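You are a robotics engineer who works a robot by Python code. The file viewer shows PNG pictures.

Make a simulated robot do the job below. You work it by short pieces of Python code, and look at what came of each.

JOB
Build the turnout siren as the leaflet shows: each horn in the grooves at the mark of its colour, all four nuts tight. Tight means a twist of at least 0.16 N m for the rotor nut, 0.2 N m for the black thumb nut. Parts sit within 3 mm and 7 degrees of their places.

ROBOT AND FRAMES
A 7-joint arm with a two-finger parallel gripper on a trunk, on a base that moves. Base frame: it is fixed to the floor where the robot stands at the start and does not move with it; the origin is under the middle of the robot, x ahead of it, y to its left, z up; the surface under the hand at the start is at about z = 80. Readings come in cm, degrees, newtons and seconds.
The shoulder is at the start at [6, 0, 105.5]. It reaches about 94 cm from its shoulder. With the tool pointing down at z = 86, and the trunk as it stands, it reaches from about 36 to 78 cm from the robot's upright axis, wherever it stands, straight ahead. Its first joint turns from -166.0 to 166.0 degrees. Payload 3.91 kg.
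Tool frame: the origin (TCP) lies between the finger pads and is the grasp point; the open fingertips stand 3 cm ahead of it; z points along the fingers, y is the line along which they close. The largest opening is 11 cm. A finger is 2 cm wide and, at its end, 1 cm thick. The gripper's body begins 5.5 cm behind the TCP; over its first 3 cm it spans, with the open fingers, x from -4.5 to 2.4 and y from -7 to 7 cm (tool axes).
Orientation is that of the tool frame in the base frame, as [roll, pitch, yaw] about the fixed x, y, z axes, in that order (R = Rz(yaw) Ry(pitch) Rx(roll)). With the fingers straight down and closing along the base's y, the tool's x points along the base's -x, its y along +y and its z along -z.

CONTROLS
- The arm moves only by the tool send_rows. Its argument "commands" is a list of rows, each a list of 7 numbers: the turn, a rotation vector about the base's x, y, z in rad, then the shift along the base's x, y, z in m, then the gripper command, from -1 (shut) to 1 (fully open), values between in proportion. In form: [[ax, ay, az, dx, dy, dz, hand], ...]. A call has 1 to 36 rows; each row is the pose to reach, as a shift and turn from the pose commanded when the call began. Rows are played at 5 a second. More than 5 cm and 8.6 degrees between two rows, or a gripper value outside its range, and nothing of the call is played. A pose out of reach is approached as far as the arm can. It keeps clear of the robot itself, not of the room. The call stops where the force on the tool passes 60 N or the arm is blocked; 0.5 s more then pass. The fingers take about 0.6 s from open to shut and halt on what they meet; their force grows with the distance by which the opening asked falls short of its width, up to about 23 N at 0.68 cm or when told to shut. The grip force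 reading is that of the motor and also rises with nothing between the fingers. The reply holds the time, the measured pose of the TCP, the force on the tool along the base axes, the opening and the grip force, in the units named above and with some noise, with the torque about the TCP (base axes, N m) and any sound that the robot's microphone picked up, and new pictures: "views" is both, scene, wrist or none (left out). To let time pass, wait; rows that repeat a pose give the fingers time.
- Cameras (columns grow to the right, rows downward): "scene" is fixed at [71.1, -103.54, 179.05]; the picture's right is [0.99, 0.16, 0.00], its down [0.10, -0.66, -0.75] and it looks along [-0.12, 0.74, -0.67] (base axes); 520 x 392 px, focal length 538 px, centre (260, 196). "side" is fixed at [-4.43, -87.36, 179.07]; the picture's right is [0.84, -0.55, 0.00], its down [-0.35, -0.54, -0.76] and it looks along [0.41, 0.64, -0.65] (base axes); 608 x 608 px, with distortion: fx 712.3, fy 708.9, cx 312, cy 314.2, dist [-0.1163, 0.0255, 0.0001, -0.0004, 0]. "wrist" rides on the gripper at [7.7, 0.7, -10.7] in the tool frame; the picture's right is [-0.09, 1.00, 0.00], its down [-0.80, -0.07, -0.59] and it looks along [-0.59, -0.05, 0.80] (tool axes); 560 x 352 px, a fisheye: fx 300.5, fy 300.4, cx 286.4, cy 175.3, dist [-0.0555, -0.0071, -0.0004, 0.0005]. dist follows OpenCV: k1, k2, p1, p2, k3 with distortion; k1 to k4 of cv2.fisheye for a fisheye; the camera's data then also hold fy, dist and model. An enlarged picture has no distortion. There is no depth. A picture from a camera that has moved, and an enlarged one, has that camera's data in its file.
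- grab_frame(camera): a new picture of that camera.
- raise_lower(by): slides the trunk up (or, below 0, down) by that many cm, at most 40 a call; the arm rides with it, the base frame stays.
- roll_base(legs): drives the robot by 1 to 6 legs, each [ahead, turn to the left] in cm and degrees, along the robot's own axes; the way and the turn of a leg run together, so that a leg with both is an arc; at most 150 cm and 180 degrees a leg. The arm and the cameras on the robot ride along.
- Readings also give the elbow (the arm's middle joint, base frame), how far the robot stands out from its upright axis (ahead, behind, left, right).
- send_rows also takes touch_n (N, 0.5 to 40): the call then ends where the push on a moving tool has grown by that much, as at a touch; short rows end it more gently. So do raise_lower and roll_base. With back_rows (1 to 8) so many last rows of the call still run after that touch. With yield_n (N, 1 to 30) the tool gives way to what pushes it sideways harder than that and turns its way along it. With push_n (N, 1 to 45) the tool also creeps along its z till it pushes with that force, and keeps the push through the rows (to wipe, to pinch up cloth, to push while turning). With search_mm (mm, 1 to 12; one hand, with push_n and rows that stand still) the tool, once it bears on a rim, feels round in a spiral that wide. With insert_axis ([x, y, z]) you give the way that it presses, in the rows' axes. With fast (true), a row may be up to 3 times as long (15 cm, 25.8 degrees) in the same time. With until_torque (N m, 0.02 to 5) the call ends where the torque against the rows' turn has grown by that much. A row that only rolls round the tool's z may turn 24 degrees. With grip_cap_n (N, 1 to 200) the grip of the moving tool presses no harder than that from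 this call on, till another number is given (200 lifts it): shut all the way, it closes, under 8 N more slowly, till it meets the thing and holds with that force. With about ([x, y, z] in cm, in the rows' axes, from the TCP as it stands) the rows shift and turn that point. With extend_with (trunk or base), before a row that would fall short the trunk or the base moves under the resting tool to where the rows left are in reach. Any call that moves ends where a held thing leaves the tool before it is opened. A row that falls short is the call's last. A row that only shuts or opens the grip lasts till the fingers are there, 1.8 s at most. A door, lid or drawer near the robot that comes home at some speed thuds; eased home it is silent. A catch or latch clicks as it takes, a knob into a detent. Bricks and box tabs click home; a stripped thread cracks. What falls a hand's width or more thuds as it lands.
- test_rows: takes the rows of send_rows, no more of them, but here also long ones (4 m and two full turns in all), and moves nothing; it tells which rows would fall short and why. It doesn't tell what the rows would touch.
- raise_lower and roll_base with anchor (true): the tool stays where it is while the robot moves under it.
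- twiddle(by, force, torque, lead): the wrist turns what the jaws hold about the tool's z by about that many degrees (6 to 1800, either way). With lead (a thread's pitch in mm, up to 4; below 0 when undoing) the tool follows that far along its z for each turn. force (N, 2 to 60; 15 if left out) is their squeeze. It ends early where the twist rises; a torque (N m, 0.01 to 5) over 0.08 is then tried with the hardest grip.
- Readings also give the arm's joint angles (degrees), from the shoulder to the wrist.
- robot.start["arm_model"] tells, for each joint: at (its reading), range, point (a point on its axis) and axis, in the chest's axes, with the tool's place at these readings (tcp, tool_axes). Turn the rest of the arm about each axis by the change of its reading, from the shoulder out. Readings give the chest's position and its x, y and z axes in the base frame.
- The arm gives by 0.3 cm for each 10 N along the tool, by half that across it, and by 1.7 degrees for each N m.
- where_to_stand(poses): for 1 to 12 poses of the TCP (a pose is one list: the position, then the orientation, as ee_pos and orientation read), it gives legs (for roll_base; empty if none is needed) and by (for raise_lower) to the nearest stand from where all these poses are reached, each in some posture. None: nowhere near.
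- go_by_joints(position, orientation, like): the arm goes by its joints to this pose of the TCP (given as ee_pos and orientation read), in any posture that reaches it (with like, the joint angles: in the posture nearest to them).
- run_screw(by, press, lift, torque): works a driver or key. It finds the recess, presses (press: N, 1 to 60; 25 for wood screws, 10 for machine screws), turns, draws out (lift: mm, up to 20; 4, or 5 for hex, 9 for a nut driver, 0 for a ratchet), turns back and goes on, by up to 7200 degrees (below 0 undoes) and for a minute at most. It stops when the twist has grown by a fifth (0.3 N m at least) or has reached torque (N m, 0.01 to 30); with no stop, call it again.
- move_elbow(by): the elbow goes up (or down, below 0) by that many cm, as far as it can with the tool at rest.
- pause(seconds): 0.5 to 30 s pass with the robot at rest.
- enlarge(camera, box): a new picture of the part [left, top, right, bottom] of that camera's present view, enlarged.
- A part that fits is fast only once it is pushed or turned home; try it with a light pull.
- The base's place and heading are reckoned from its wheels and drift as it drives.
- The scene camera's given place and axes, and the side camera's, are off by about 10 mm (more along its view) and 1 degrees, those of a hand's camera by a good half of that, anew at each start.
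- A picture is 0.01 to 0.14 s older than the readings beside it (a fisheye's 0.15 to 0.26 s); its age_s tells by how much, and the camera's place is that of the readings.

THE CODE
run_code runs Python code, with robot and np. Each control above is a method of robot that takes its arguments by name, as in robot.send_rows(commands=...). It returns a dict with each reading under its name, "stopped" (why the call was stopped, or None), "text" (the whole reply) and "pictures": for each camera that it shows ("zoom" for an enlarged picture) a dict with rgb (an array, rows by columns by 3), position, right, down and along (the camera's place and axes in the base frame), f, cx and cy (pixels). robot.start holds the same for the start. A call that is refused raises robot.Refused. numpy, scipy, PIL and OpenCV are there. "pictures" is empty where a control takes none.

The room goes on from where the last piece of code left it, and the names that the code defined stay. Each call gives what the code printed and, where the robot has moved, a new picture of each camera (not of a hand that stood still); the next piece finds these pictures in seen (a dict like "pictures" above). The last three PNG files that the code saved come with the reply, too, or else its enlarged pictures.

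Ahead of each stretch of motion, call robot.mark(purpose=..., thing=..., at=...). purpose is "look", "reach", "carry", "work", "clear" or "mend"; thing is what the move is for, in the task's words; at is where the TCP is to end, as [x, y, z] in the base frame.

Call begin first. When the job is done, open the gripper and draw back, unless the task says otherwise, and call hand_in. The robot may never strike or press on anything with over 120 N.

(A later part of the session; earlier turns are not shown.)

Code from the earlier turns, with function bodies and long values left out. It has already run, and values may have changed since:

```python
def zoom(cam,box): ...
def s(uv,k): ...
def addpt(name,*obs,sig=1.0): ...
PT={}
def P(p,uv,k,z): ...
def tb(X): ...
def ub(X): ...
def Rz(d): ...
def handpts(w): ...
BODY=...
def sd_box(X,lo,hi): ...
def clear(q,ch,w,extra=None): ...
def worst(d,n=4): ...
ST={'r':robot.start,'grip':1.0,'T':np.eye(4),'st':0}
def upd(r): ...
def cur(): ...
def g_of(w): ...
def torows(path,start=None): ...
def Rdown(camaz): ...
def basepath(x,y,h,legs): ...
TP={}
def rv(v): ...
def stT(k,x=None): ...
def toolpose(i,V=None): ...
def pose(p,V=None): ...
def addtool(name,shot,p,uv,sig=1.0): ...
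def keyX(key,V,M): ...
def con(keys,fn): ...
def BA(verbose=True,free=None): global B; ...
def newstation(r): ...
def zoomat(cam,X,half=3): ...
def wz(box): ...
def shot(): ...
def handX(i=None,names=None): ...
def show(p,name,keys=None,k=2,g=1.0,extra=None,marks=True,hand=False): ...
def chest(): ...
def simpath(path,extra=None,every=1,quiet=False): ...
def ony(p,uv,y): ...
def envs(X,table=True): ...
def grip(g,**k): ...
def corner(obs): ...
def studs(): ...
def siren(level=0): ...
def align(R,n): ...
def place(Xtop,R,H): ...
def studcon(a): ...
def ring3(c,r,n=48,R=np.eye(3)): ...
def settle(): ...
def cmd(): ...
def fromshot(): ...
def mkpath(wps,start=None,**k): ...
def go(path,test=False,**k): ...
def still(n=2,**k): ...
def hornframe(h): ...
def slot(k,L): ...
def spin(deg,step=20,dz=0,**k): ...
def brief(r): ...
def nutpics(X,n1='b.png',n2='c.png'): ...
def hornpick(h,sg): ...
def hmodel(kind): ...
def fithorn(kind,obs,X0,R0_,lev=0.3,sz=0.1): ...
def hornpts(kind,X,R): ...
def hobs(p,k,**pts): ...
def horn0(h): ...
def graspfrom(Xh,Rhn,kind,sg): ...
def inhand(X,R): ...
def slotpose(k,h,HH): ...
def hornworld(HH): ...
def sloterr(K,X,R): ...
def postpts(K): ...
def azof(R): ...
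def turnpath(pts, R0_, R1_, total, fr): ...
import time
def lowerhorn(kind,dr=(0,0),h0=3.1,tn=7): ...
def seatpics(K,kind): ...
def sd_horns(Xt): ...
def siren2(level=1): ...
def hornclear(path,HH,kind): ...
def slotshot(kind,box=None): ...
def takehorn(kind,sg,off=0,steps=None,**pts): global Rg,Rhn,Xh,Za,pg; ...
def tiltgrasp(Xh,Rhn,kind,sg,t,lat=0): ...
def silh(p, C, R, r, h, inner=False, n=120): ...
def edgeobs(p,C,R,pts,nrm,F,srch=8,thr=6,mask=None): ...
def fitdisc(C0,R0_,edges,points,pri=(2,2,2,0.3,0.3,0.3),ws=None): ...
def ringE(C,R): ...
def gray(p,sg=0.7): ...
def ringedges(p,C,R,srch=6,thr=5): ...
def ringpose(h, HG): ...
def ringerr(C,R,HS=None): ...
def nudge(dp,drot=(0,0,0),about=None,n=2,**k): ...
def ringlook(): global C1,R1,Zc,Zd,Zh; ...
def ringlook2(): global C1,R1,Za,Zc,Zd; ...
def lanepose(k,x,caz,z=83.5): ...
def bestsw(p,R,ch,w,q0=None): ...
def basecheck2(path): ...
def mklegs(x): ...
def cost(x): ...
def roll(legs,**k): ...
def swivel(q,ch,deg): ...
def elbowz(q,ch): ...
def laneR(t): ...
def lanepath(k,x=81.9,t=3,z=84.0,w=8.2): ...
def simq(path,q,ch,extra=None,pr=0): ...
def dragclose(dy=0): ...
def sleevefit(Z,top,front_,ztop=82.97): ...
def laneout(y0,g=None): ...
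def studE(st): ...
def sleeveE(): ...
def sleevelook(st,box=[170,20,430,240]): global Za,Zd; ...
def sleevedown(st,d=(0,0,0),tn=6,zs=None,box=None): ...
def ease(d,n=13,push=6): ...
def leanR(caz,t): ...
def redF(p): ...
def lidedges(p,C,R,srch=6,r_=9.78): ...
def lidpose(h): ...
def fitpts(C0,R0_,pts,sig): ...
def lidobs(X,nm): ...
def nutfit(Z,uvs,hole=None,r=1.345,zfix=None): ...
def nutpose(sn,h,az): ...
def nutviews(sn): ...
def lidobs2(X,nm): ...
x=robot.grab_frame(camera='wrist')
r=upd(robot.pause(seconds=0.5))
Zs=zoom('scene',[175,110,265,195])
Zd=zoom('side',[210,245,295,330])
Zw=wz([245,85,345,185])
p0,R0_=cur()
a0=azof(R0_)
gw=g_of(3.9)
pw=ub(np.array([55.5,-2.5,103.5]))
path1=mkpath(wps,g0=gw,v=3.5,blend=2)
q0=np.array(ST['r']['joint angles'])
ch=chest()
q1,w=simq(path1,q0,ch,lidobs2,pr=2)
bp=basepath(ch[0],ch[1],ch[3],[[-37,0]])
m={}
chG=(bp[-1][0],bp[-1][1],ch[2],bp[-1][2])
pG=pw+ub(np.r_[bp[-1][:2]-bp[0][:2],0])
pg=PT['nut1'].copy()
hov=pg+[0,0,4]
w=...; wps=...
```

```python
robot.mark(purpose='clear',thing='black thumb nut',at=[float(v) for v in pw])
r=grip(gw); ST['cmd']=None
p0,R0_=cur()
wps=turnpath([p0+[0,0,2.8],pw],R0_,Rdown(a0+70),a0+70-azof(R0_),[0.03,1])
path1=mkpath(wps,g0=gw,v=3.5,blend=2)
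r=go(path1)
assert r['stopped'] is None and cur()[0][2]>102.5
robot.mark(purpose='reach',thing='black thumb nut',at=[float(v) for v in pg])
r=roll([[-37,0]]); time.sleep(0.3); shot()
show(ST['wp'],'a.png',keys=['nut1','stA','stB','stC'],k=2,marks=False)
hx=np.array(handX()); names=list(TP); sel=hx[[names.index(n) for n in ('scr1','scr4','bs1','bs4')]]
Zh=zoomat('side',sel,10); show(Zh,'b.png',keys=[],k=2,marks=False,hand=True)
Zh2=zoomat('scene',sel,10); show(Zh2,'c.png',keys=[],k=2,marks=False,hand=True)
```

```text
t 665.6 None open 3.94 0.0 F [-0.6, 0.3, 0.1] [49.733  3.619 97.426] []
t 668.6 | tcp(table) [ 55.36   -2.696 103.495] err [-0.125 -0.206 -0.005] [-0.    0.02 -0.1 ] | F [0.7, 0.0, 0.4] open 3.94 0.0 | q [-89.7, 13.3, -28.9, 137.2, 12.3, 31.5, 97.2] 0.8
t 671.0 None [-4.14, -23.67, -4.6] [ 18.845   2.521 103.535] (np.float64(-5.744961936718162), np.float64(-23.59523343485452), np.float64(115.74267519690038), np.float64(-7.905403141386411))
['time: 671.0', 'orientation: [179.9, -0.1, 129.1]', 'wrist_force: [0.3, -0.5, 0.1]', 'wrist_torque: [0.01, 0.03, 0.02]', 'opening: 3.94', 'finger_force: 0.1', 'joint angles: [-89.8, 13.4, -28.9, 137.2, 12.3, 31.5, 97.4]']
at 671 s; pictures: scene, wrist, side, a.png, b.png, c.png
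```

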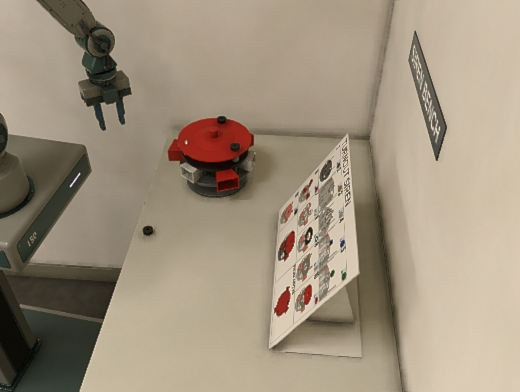

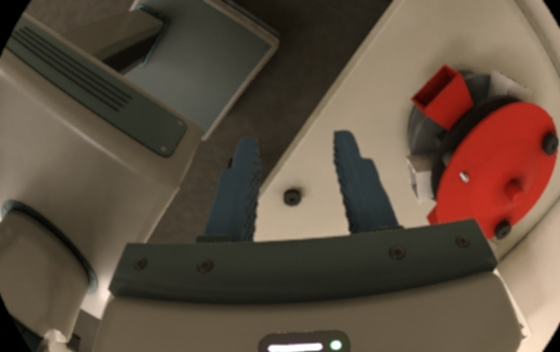

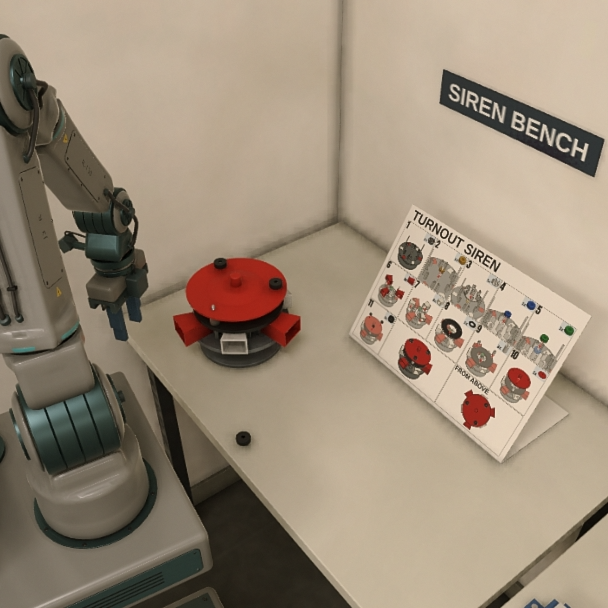

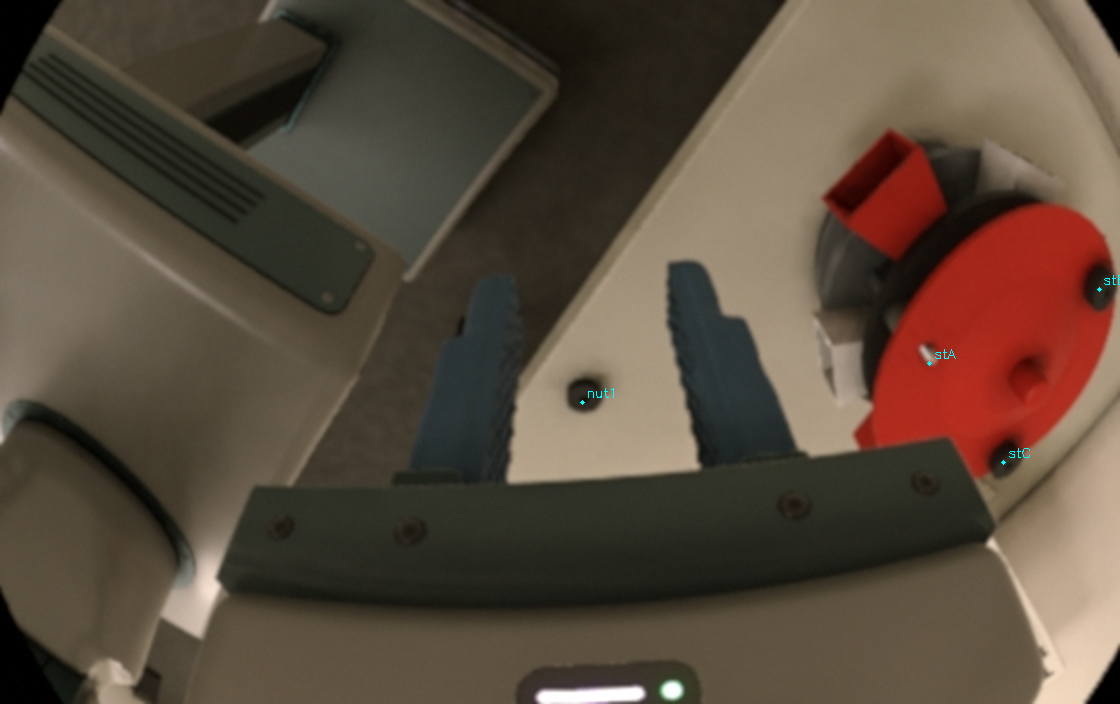

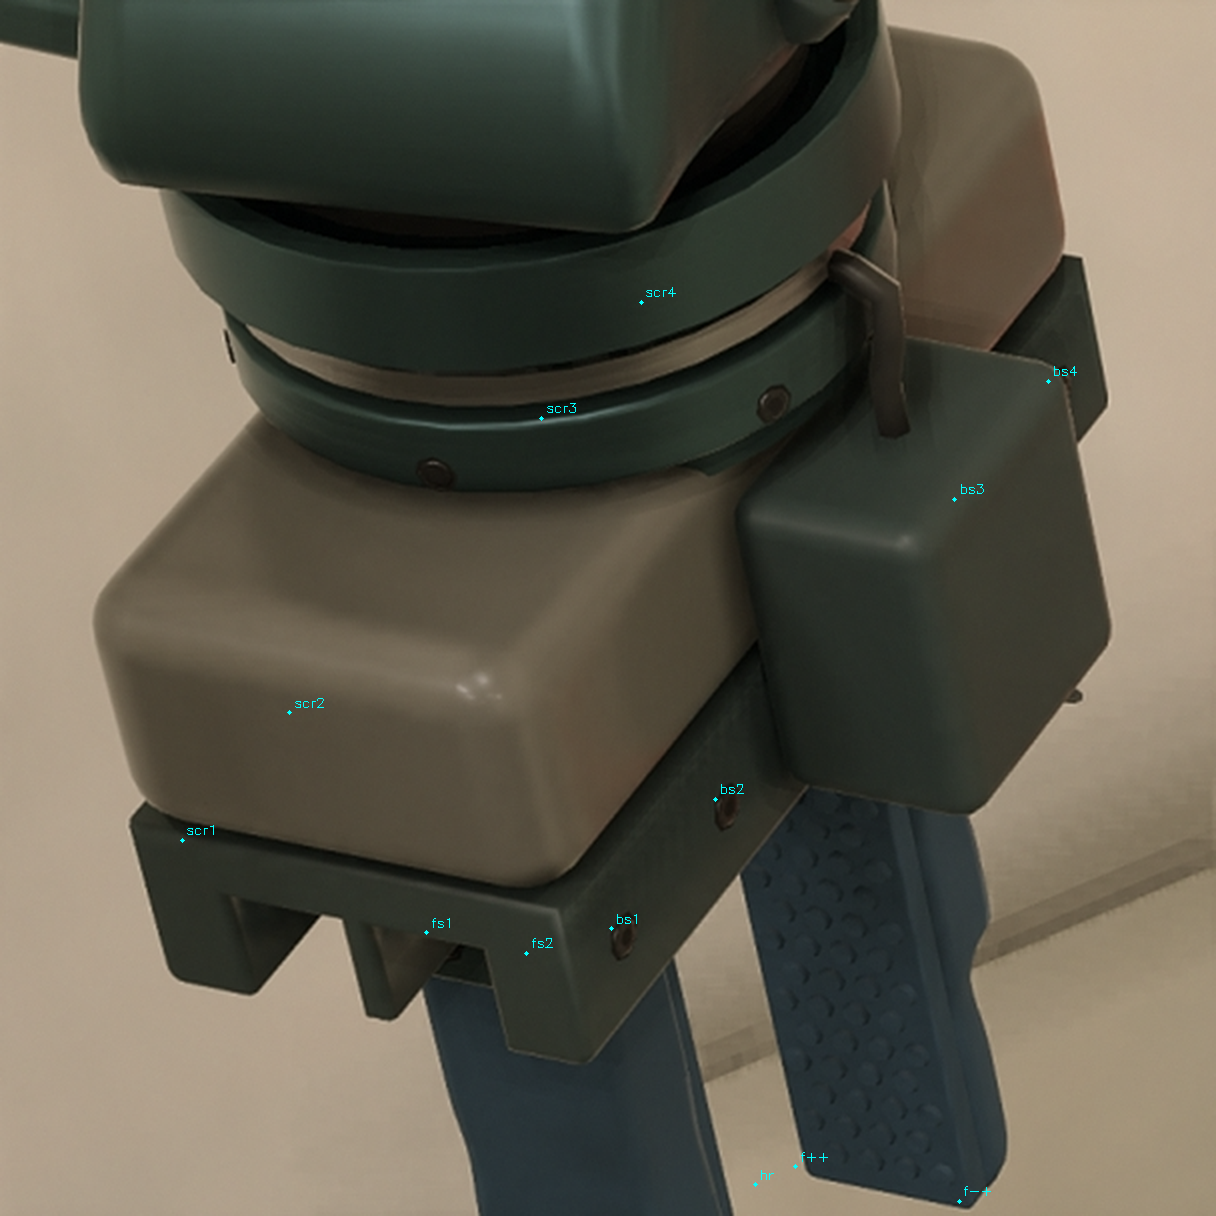

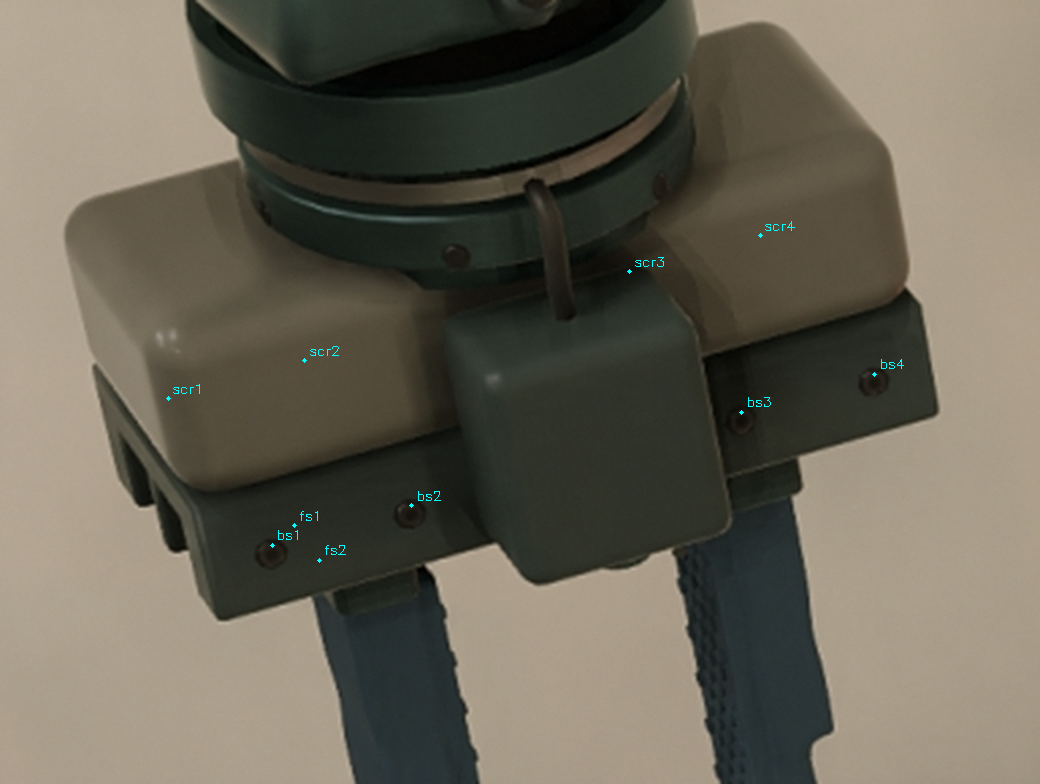

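```python
sh_=ST['shot']
for n,uv in (('bs1',(624,940)),('bs2',(727,811))): addtool(n,sh_,Zh,s(uv,2),1.0)
for n,uv in (('bs1',(270.5,553)),('bs2',(409.5,513)),('bs3',(740,420)),('bs4',(873,381))): addtool(n,sh_,Zh2,s(uv,2),1.0)
Za=zoomat('wrist',ring3(PT['nut1'],1.4),10); show(Za,'a.png',keys=['nut1'],k=2,marks=False)
Zb=zoomat('wrist',np.array([PT['stA'],PT['stA']-[0,0,0.8]]),10); show(Zb,'b.png',keys=['stA'],k=2,marks=False)
Zc=zoomat('side',ring3(PT['nut1'],1.4),8); show(Zc,'c.png',keys=['nut1'],k=2,marks=False)
```

```text
at 671 s; pictures: a.png, b.png, c.png
```

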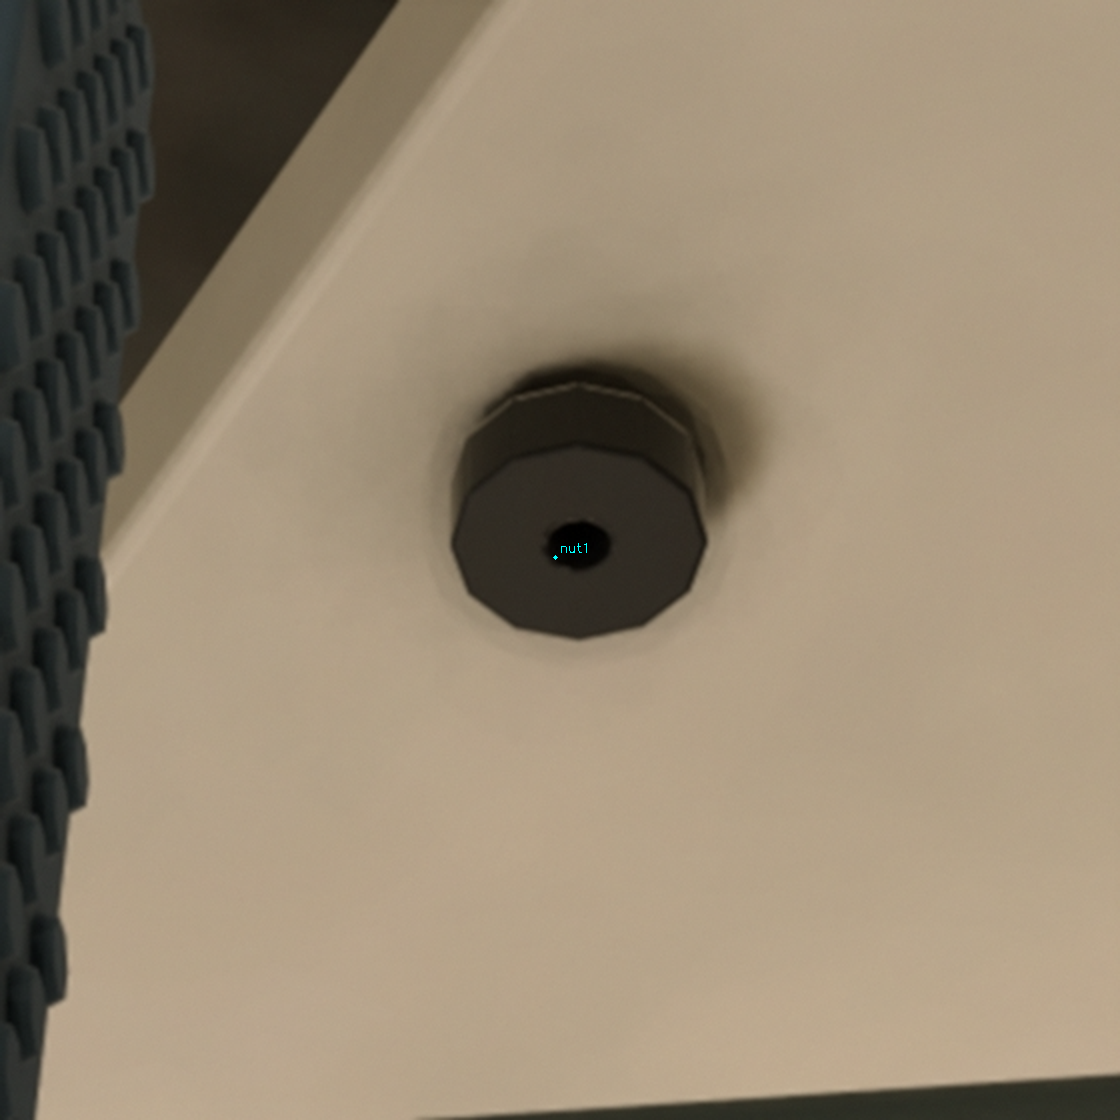

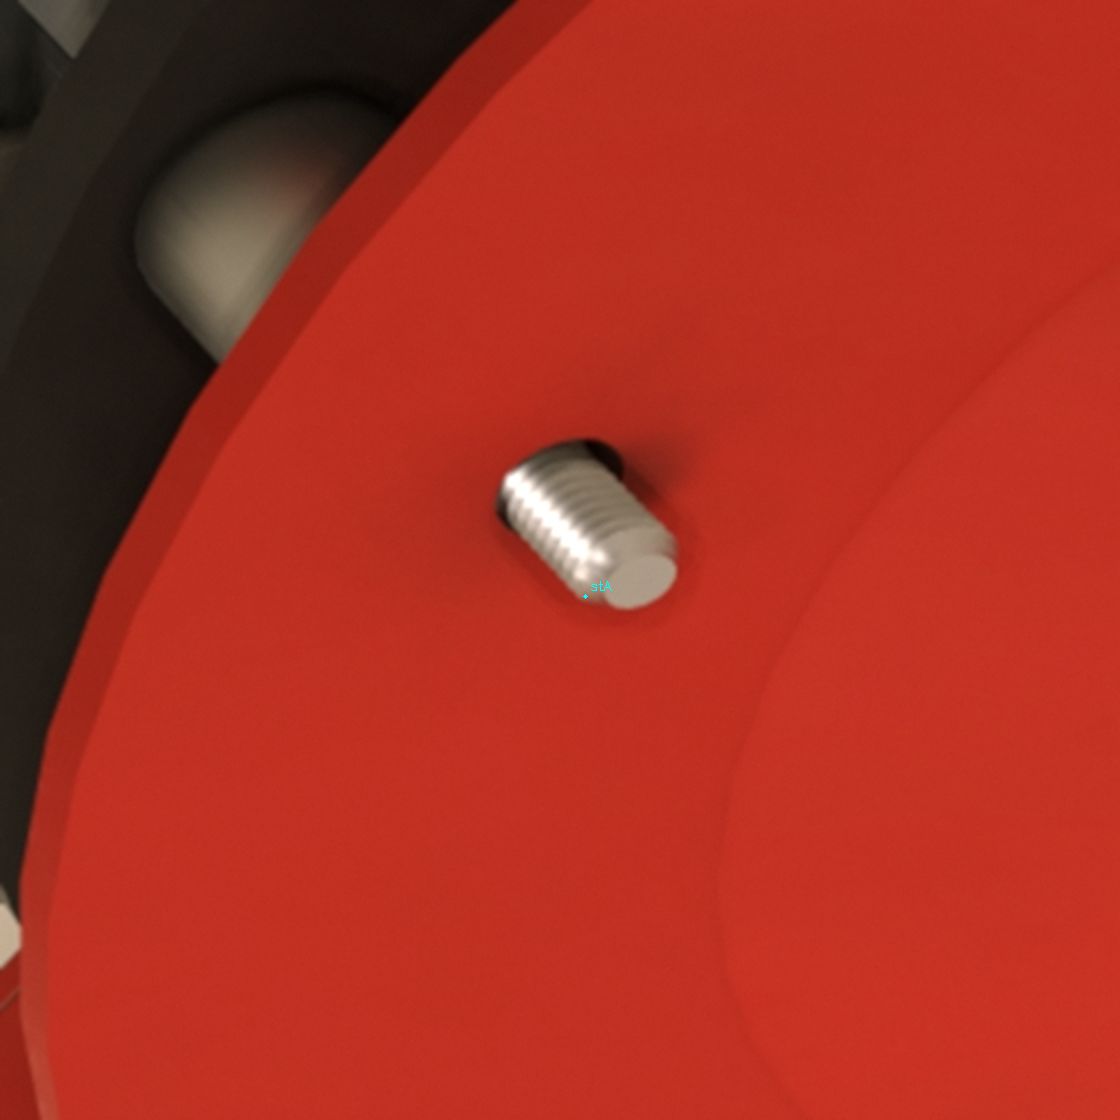

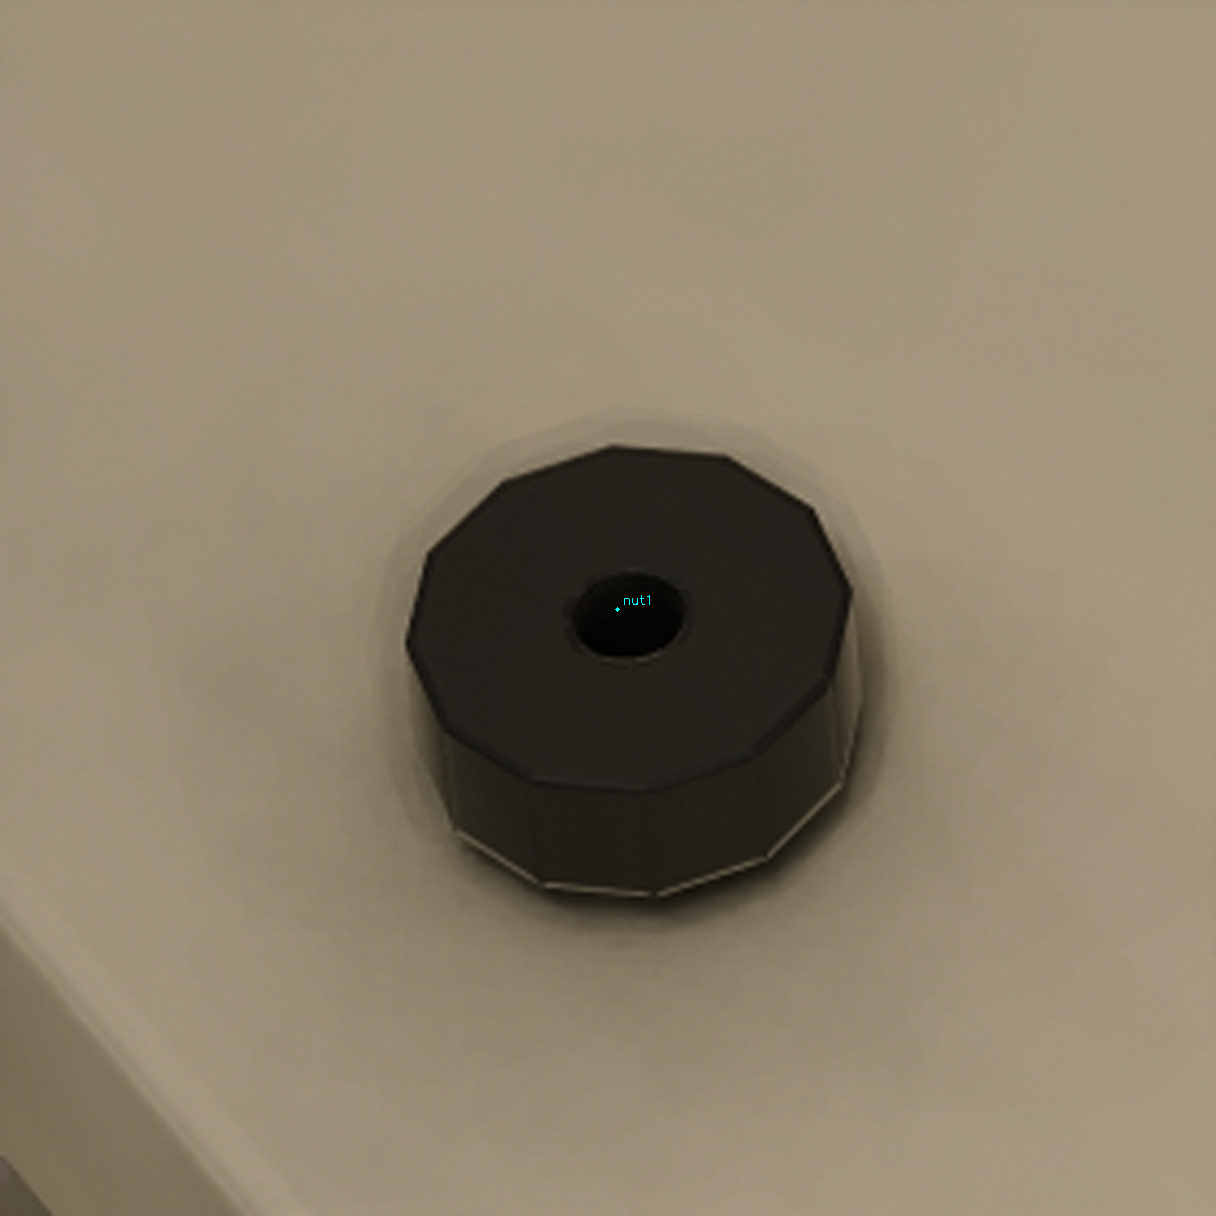

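```python
addpt('nut1',(Za,s((579,545),2)),(Zc,s((629,617),2)),sig=1.0); addpt('stA',(Zb,s((639,581),2)),sig=1.0)
BA(False); print(PT['nut1'],PT['stA'],chest(),cur()[0],toolpose(ST['shot'])[0])
n1=PT['nut1'].copy(); n1[2]=81.41
V=[P(Zc,uv,2,81.41) for uv in ((405,642),(428,552),(503,482),(613,445),(726,456),(813,507),(853,592))]
print([ (np.linalg.norm((v-n1)[:2]).round(2), np.degrees(np.arctan2(*(v-n1)[1::-1])).round(1)) for v in V], azof(cur()[1]))
```

```text
[ 30.202 -12.36   81.344] [36.086  8.113 94.794] (np.float64(-5.771060773510517), np.float64(-23.774336833536445), np.float64(115.73766378801693), np.float64(-7.9818153139898484)) [ 18.622   3.747 103.529] [ 18.579   3.756 103.492]
[(np.float64(1.35), np.float64(157.7)), (np.float64(1.32), np.float64(127.2)), (np.float64(1.29), np.float64(96.9)), (np.float64(1.29), np.float64(65.1)), (np.float64(1.3), np.float64(33.9)), (np.float64(1.33), np.float64(3.8)), (np.float64(1.36), np.float64(-27.3))] 130.02057854385507
at 671 s; pictures: none, as the robot has not moved
```

```python
ST['cmd']=None; p0,R0_=cur(); AZ=212.5; a0=azof(R0_)
pg=np.r_[n1[:2],83.55]; hov=pg+[0,0,4.0]
wps=turnpath([0.12*p0*[1,1,0]+0.88*hov*[1,1,0]+[0,0,93],hov],R0_,Rdown(AZ),AZ-a0,[0.93,1])
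path=mkpath(wps,g0=gw,v=3.8,blend=3); print(len(path))
print(simq(path,np.array(ST['r']['joint angles']),chest(),lidobs2,pr=3))
print(robot.test_rows(commands=torows(path+[(pg,Rdown(AZ),gw)],cmd()))['text'])
# distance of the hand to the chest along the path
ch=chest(); a=np.radians(ch[3]); Rm=np.array([[np.cos(a),np.sin(a)],[-np.sin(a),np.cos(a)]])
dm=[]
for p_,R_,g_ in path+[(pg,Rdown(AZ),gw)]:
    X=tb(np.vstack([BODY,handpts(3.9)])@R_.T+p_); Y=np.c_[(X[:,:2]-ch[:2])@Rm.T,X[:,2]]
    dm.append(round(float(sd_box(Y,(-15,-12.7,91),(17,21.5,101)).min()),1))
print(dm)
```

```text
15
0 [ 19.    2.  103.3] [-89.  14. -28. 138.  13.  31.  95.] [('upper-dome', 9.0), ('elbow-dome', 9.0), ('fore-dome', 9.0)]
3 [ 21.2  -1.5 100.8] [-77.  16. -23. 141.  15.  25.  68.] [('upper-dome', 9.0), ('elbow-dome', 9.0), ('fore-dome', 9.0)]
6 [23.7 -5.6 97.9] [-61.  19. -15. 143.  16.  19.  37.] [('upper-dome', 9.0), ('elbow-dome', 9.0), ('fore-dome', 9.0)]
9 [26.2 -9.7 95. ] [-43.  24.  -6. 144.  11.  12.  11.] [('upper-dome', 9.0), ('elbow-dome', 9.0), ('fore-dome', 9.0)]
12 [ 28.6 -13.7  90.1] [-29.  34.  -0. 142.   3.   4.  -7.] [('upper-dome', 9.0), ('elbow-dome', 9.0), ('fore-dome', 9.0)]
14 [ 29.2 -14.6  87.6] [-27.  39.  -0. 141.   0.   0.  -9.] [('upper-dome', 9.0), ('elbow-dome', 9.0), ('fore-dome', 9.0)]
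(array([-26.963,  38.716,  -0.007, 141.004,   0.273,   0.277,  -9.401]), [('upper-dome', 9.0), ('elbow-dome', 9.0), ('fore-dome', 9.0), ('j7-dome', 9.0)])
every row is in reach
[5.3, 4.9, 4.4, 4.5, 5.5, 6.2, 7.2, 6.7, 6.1, 5.9, 6.0, 6.4, 6.1, 6.6, 6.9, 6.9]
at 671 s; pictures: scene, wrist, side
```

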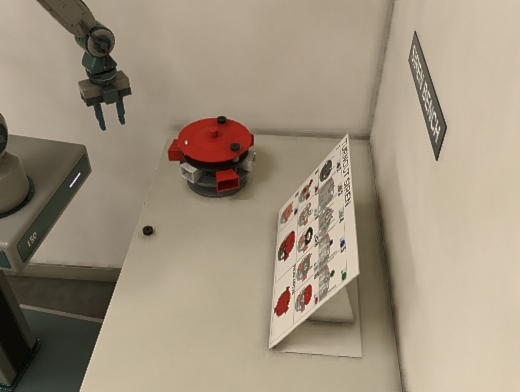

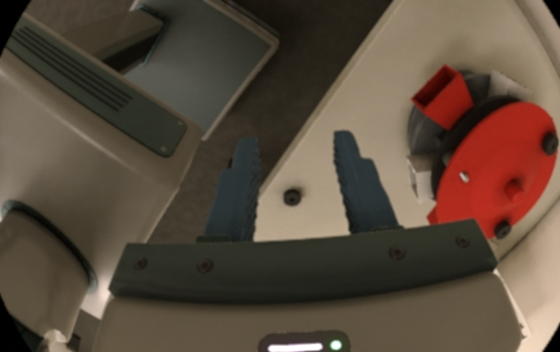

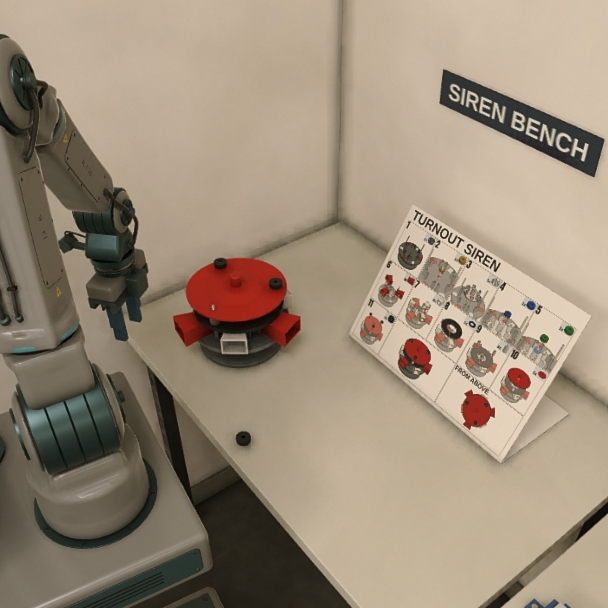

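```python
robot.mark(purpose='reach',thing='black thumb nut',at=[float(v) for v in pg])
r=go(path); r=settle()
Zn=zoomat('wrist',ring3(n1,1.4),14); show(Zn,'a.png',keys=['nut1'],k=2,marks=False,g=0.7,extra=np.vstack([ring3(n1,1.345,24),n1]))
print(cur()[0],cmd()[0],toolpose(ST['shot'])[0])
hx=np.array(handX()); sel=hx[[names.index(n) for n in ('scr1','scr4','bs1','bs4')]]
Zh=zoomat('side',sel,10); show(Zh,'b.png',keys=[],k=2,marks=False,hand=True)
Zh2=zoomat('scene',sel,10); show(Zh2,'c.png',keys=[],k=2,marks=False,hand=True)
```

```text
t 674.5 | tcp(table) [ 29.152 -14.801  87.569] err [-0.    -0.16   0.019] [ 0.18 -0.1  -0.18] | F [-0.1, -0.1, -0.6] open 3.94 0.0 | q [-26.9, 38.7, 0.1, 141.1, -2.0, 0.0, -7.0] 0.8
[ 30.202 -12.551  87.579] [ 30.202 -12.36   87.55 ] [ 30.18  -12.521  87.587]
at 675 s; pictures: scene, wrist, side, a.png, b.png, c.png
```

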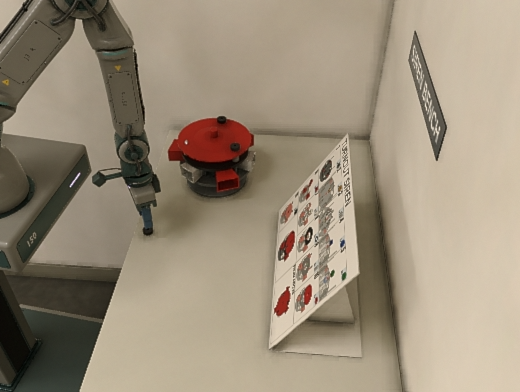

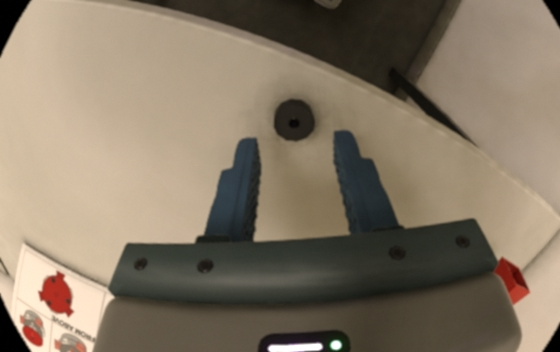

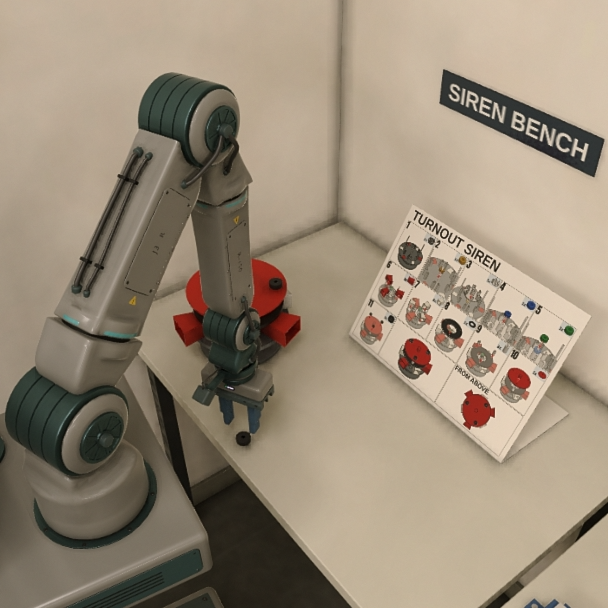

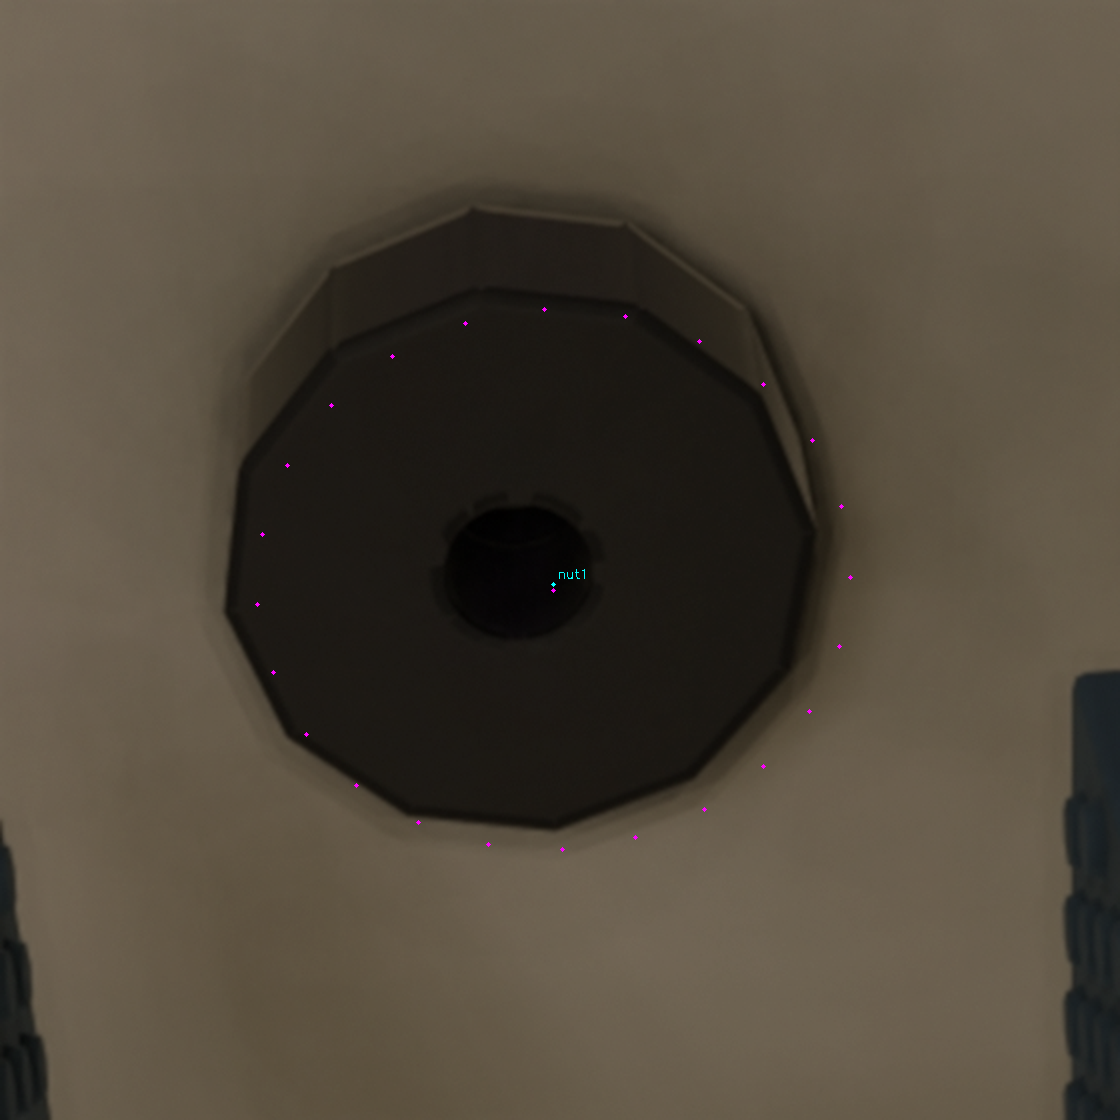

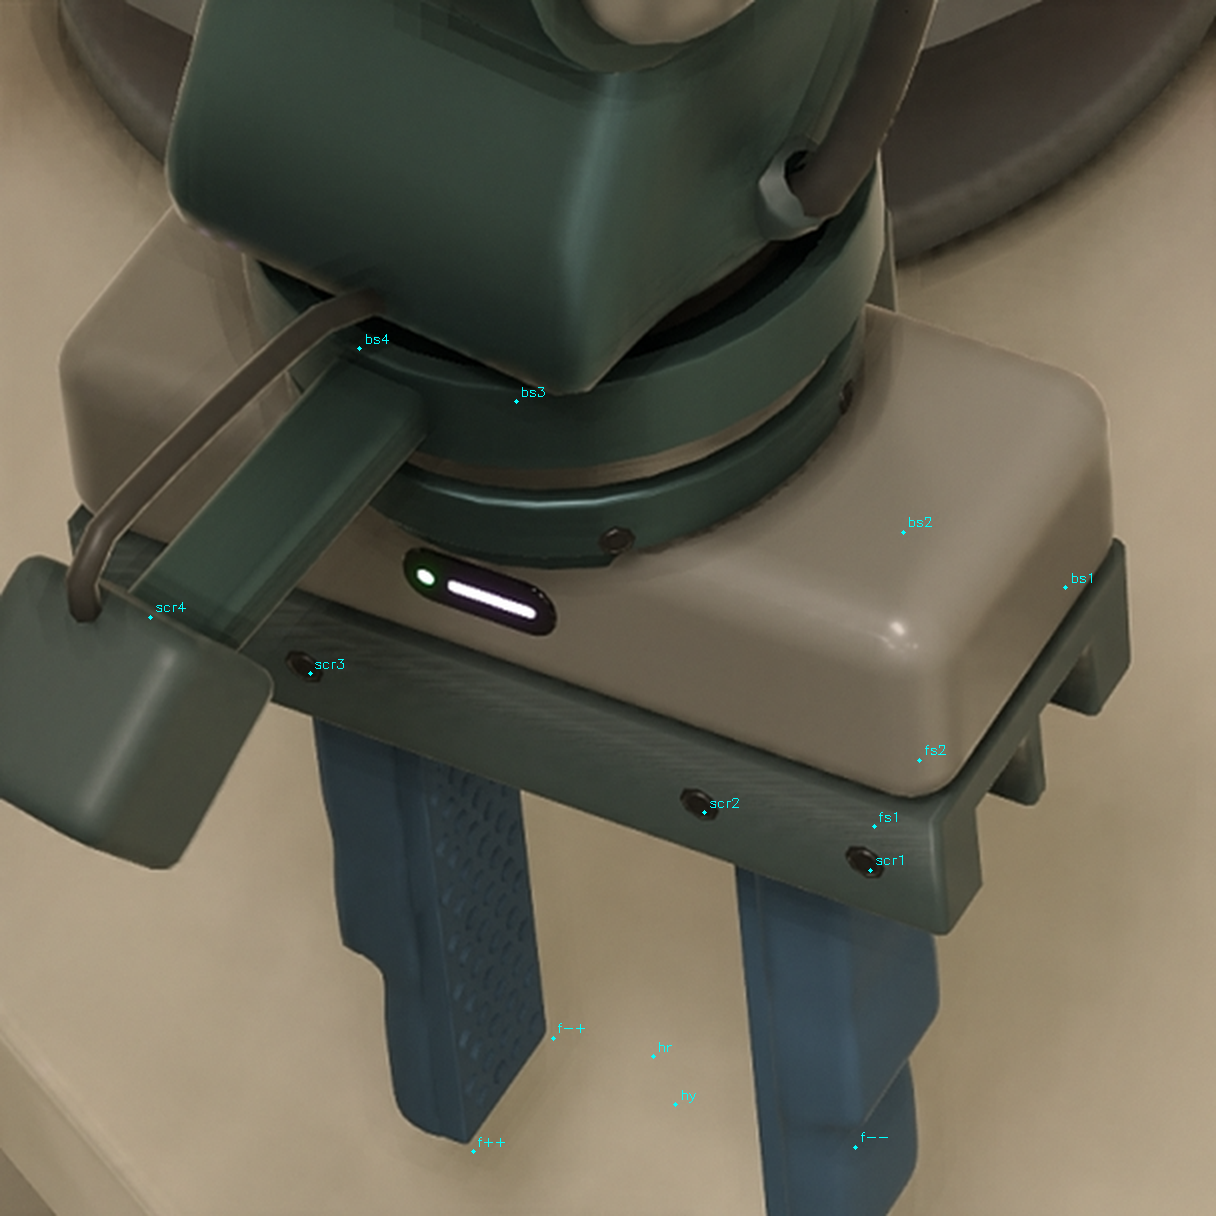

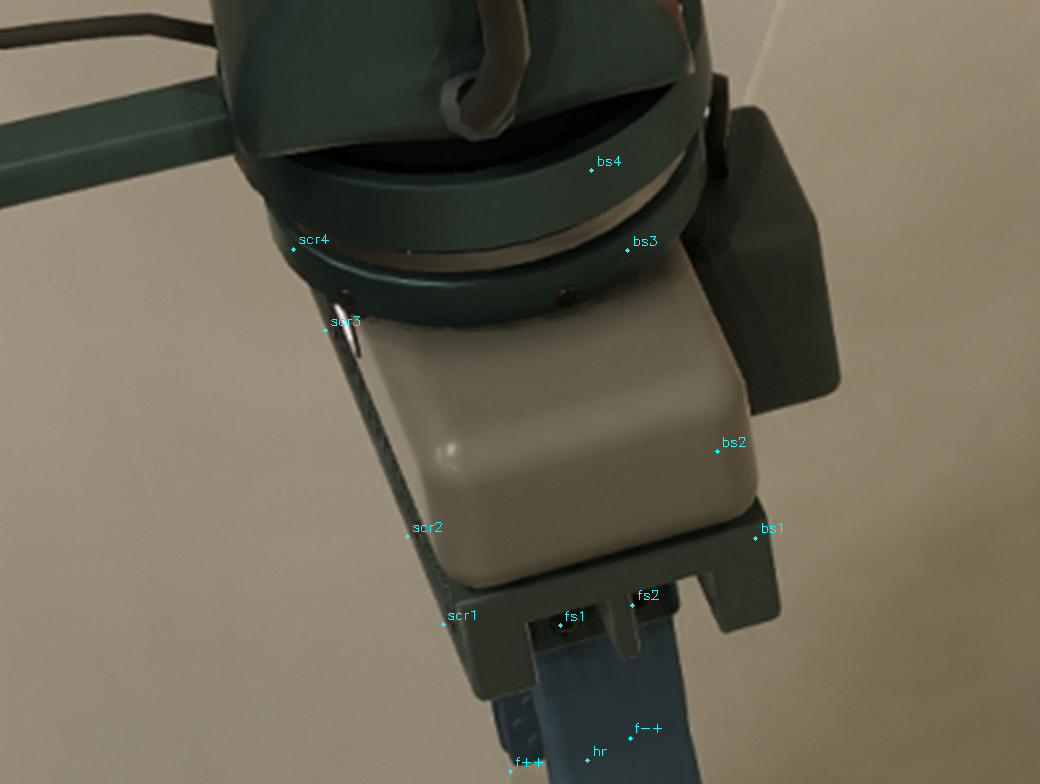

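```python
sh_=ST['shot']
for n,uv in (('scr1',(864.5,862)),('scr2',(699,803.5)),('scr3',(304,666))): addtool(n,sh_,Zh,s(uv,2),1.0)
addpt('nut1',(Zn,s((518,572),2)),sig=1.5)
pc,Rc_=cmd(); T0_=ST['T'].copy(); BA(False); dT=ST['T']@np.linalg.inv(T0_); ST['cmd']=(dT[:3,:3]@pc+dT[:3,3],dT[:3,:3]@Rc_)
n1b=P(Zn,(518,572),2,81.41); tp=toolpose(ST['shot'])[0]; pc,Rc_=cmd(); print(n1b,PT['nut1'],tp,pc)
d=np.r_[n1b[:2],83.58]-tp; print(d)
Rn=Rz(-3)@Rc_
path=mkpath([(pc+d*[1,1,0.55],Rn,None),(pc+d,Rn,None)],v=1.5,blend=0.8,ease=1.5)
r=go(path,touch_n=6); r=settle()
Zn=wz([235,105,365,220]); tp=toolpose(ST['shot'])[0]; show(Zn,'a.png',keys=[],k=2,marks=False,extra=np.vstack([ring3(np.r_[tp[:2],81.41],1.345,24),np.r_[tp[:2],81.41]]))
print(tp-n1b)
Zd=zoomat('scene',np.array([n1-[0,0,1.4],n1+[0,0,2]]),8); show(Zd,'b.png',keys=['nut1'],k=2,marks=False,hand=True)
```

```text
[ 30.179 -12.386  81.41 ] [ 30.202 -12.368  81.349] [ 30.181 -12.358  87.561] [ 30.209 -12.274  87.546]
[-0.002 -0.029 -3.981]
t 677.2 | tcp(table) [ 29.205 -14.708  83.515] err [ 0.041 -0.121 -0.05 ] [ 0.04 -0.07  0.12] | F [-0.7, 0.5, -0.1] open 3.94 0.0 | q [-26.8, 46.3, -0.1, 139.0, -0.7, -5.3, -5.7] 0.8
[ 0.003 -0.074  2.147]
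at 678 s; pictures: scene, wrist, side, a.png, b.png
```

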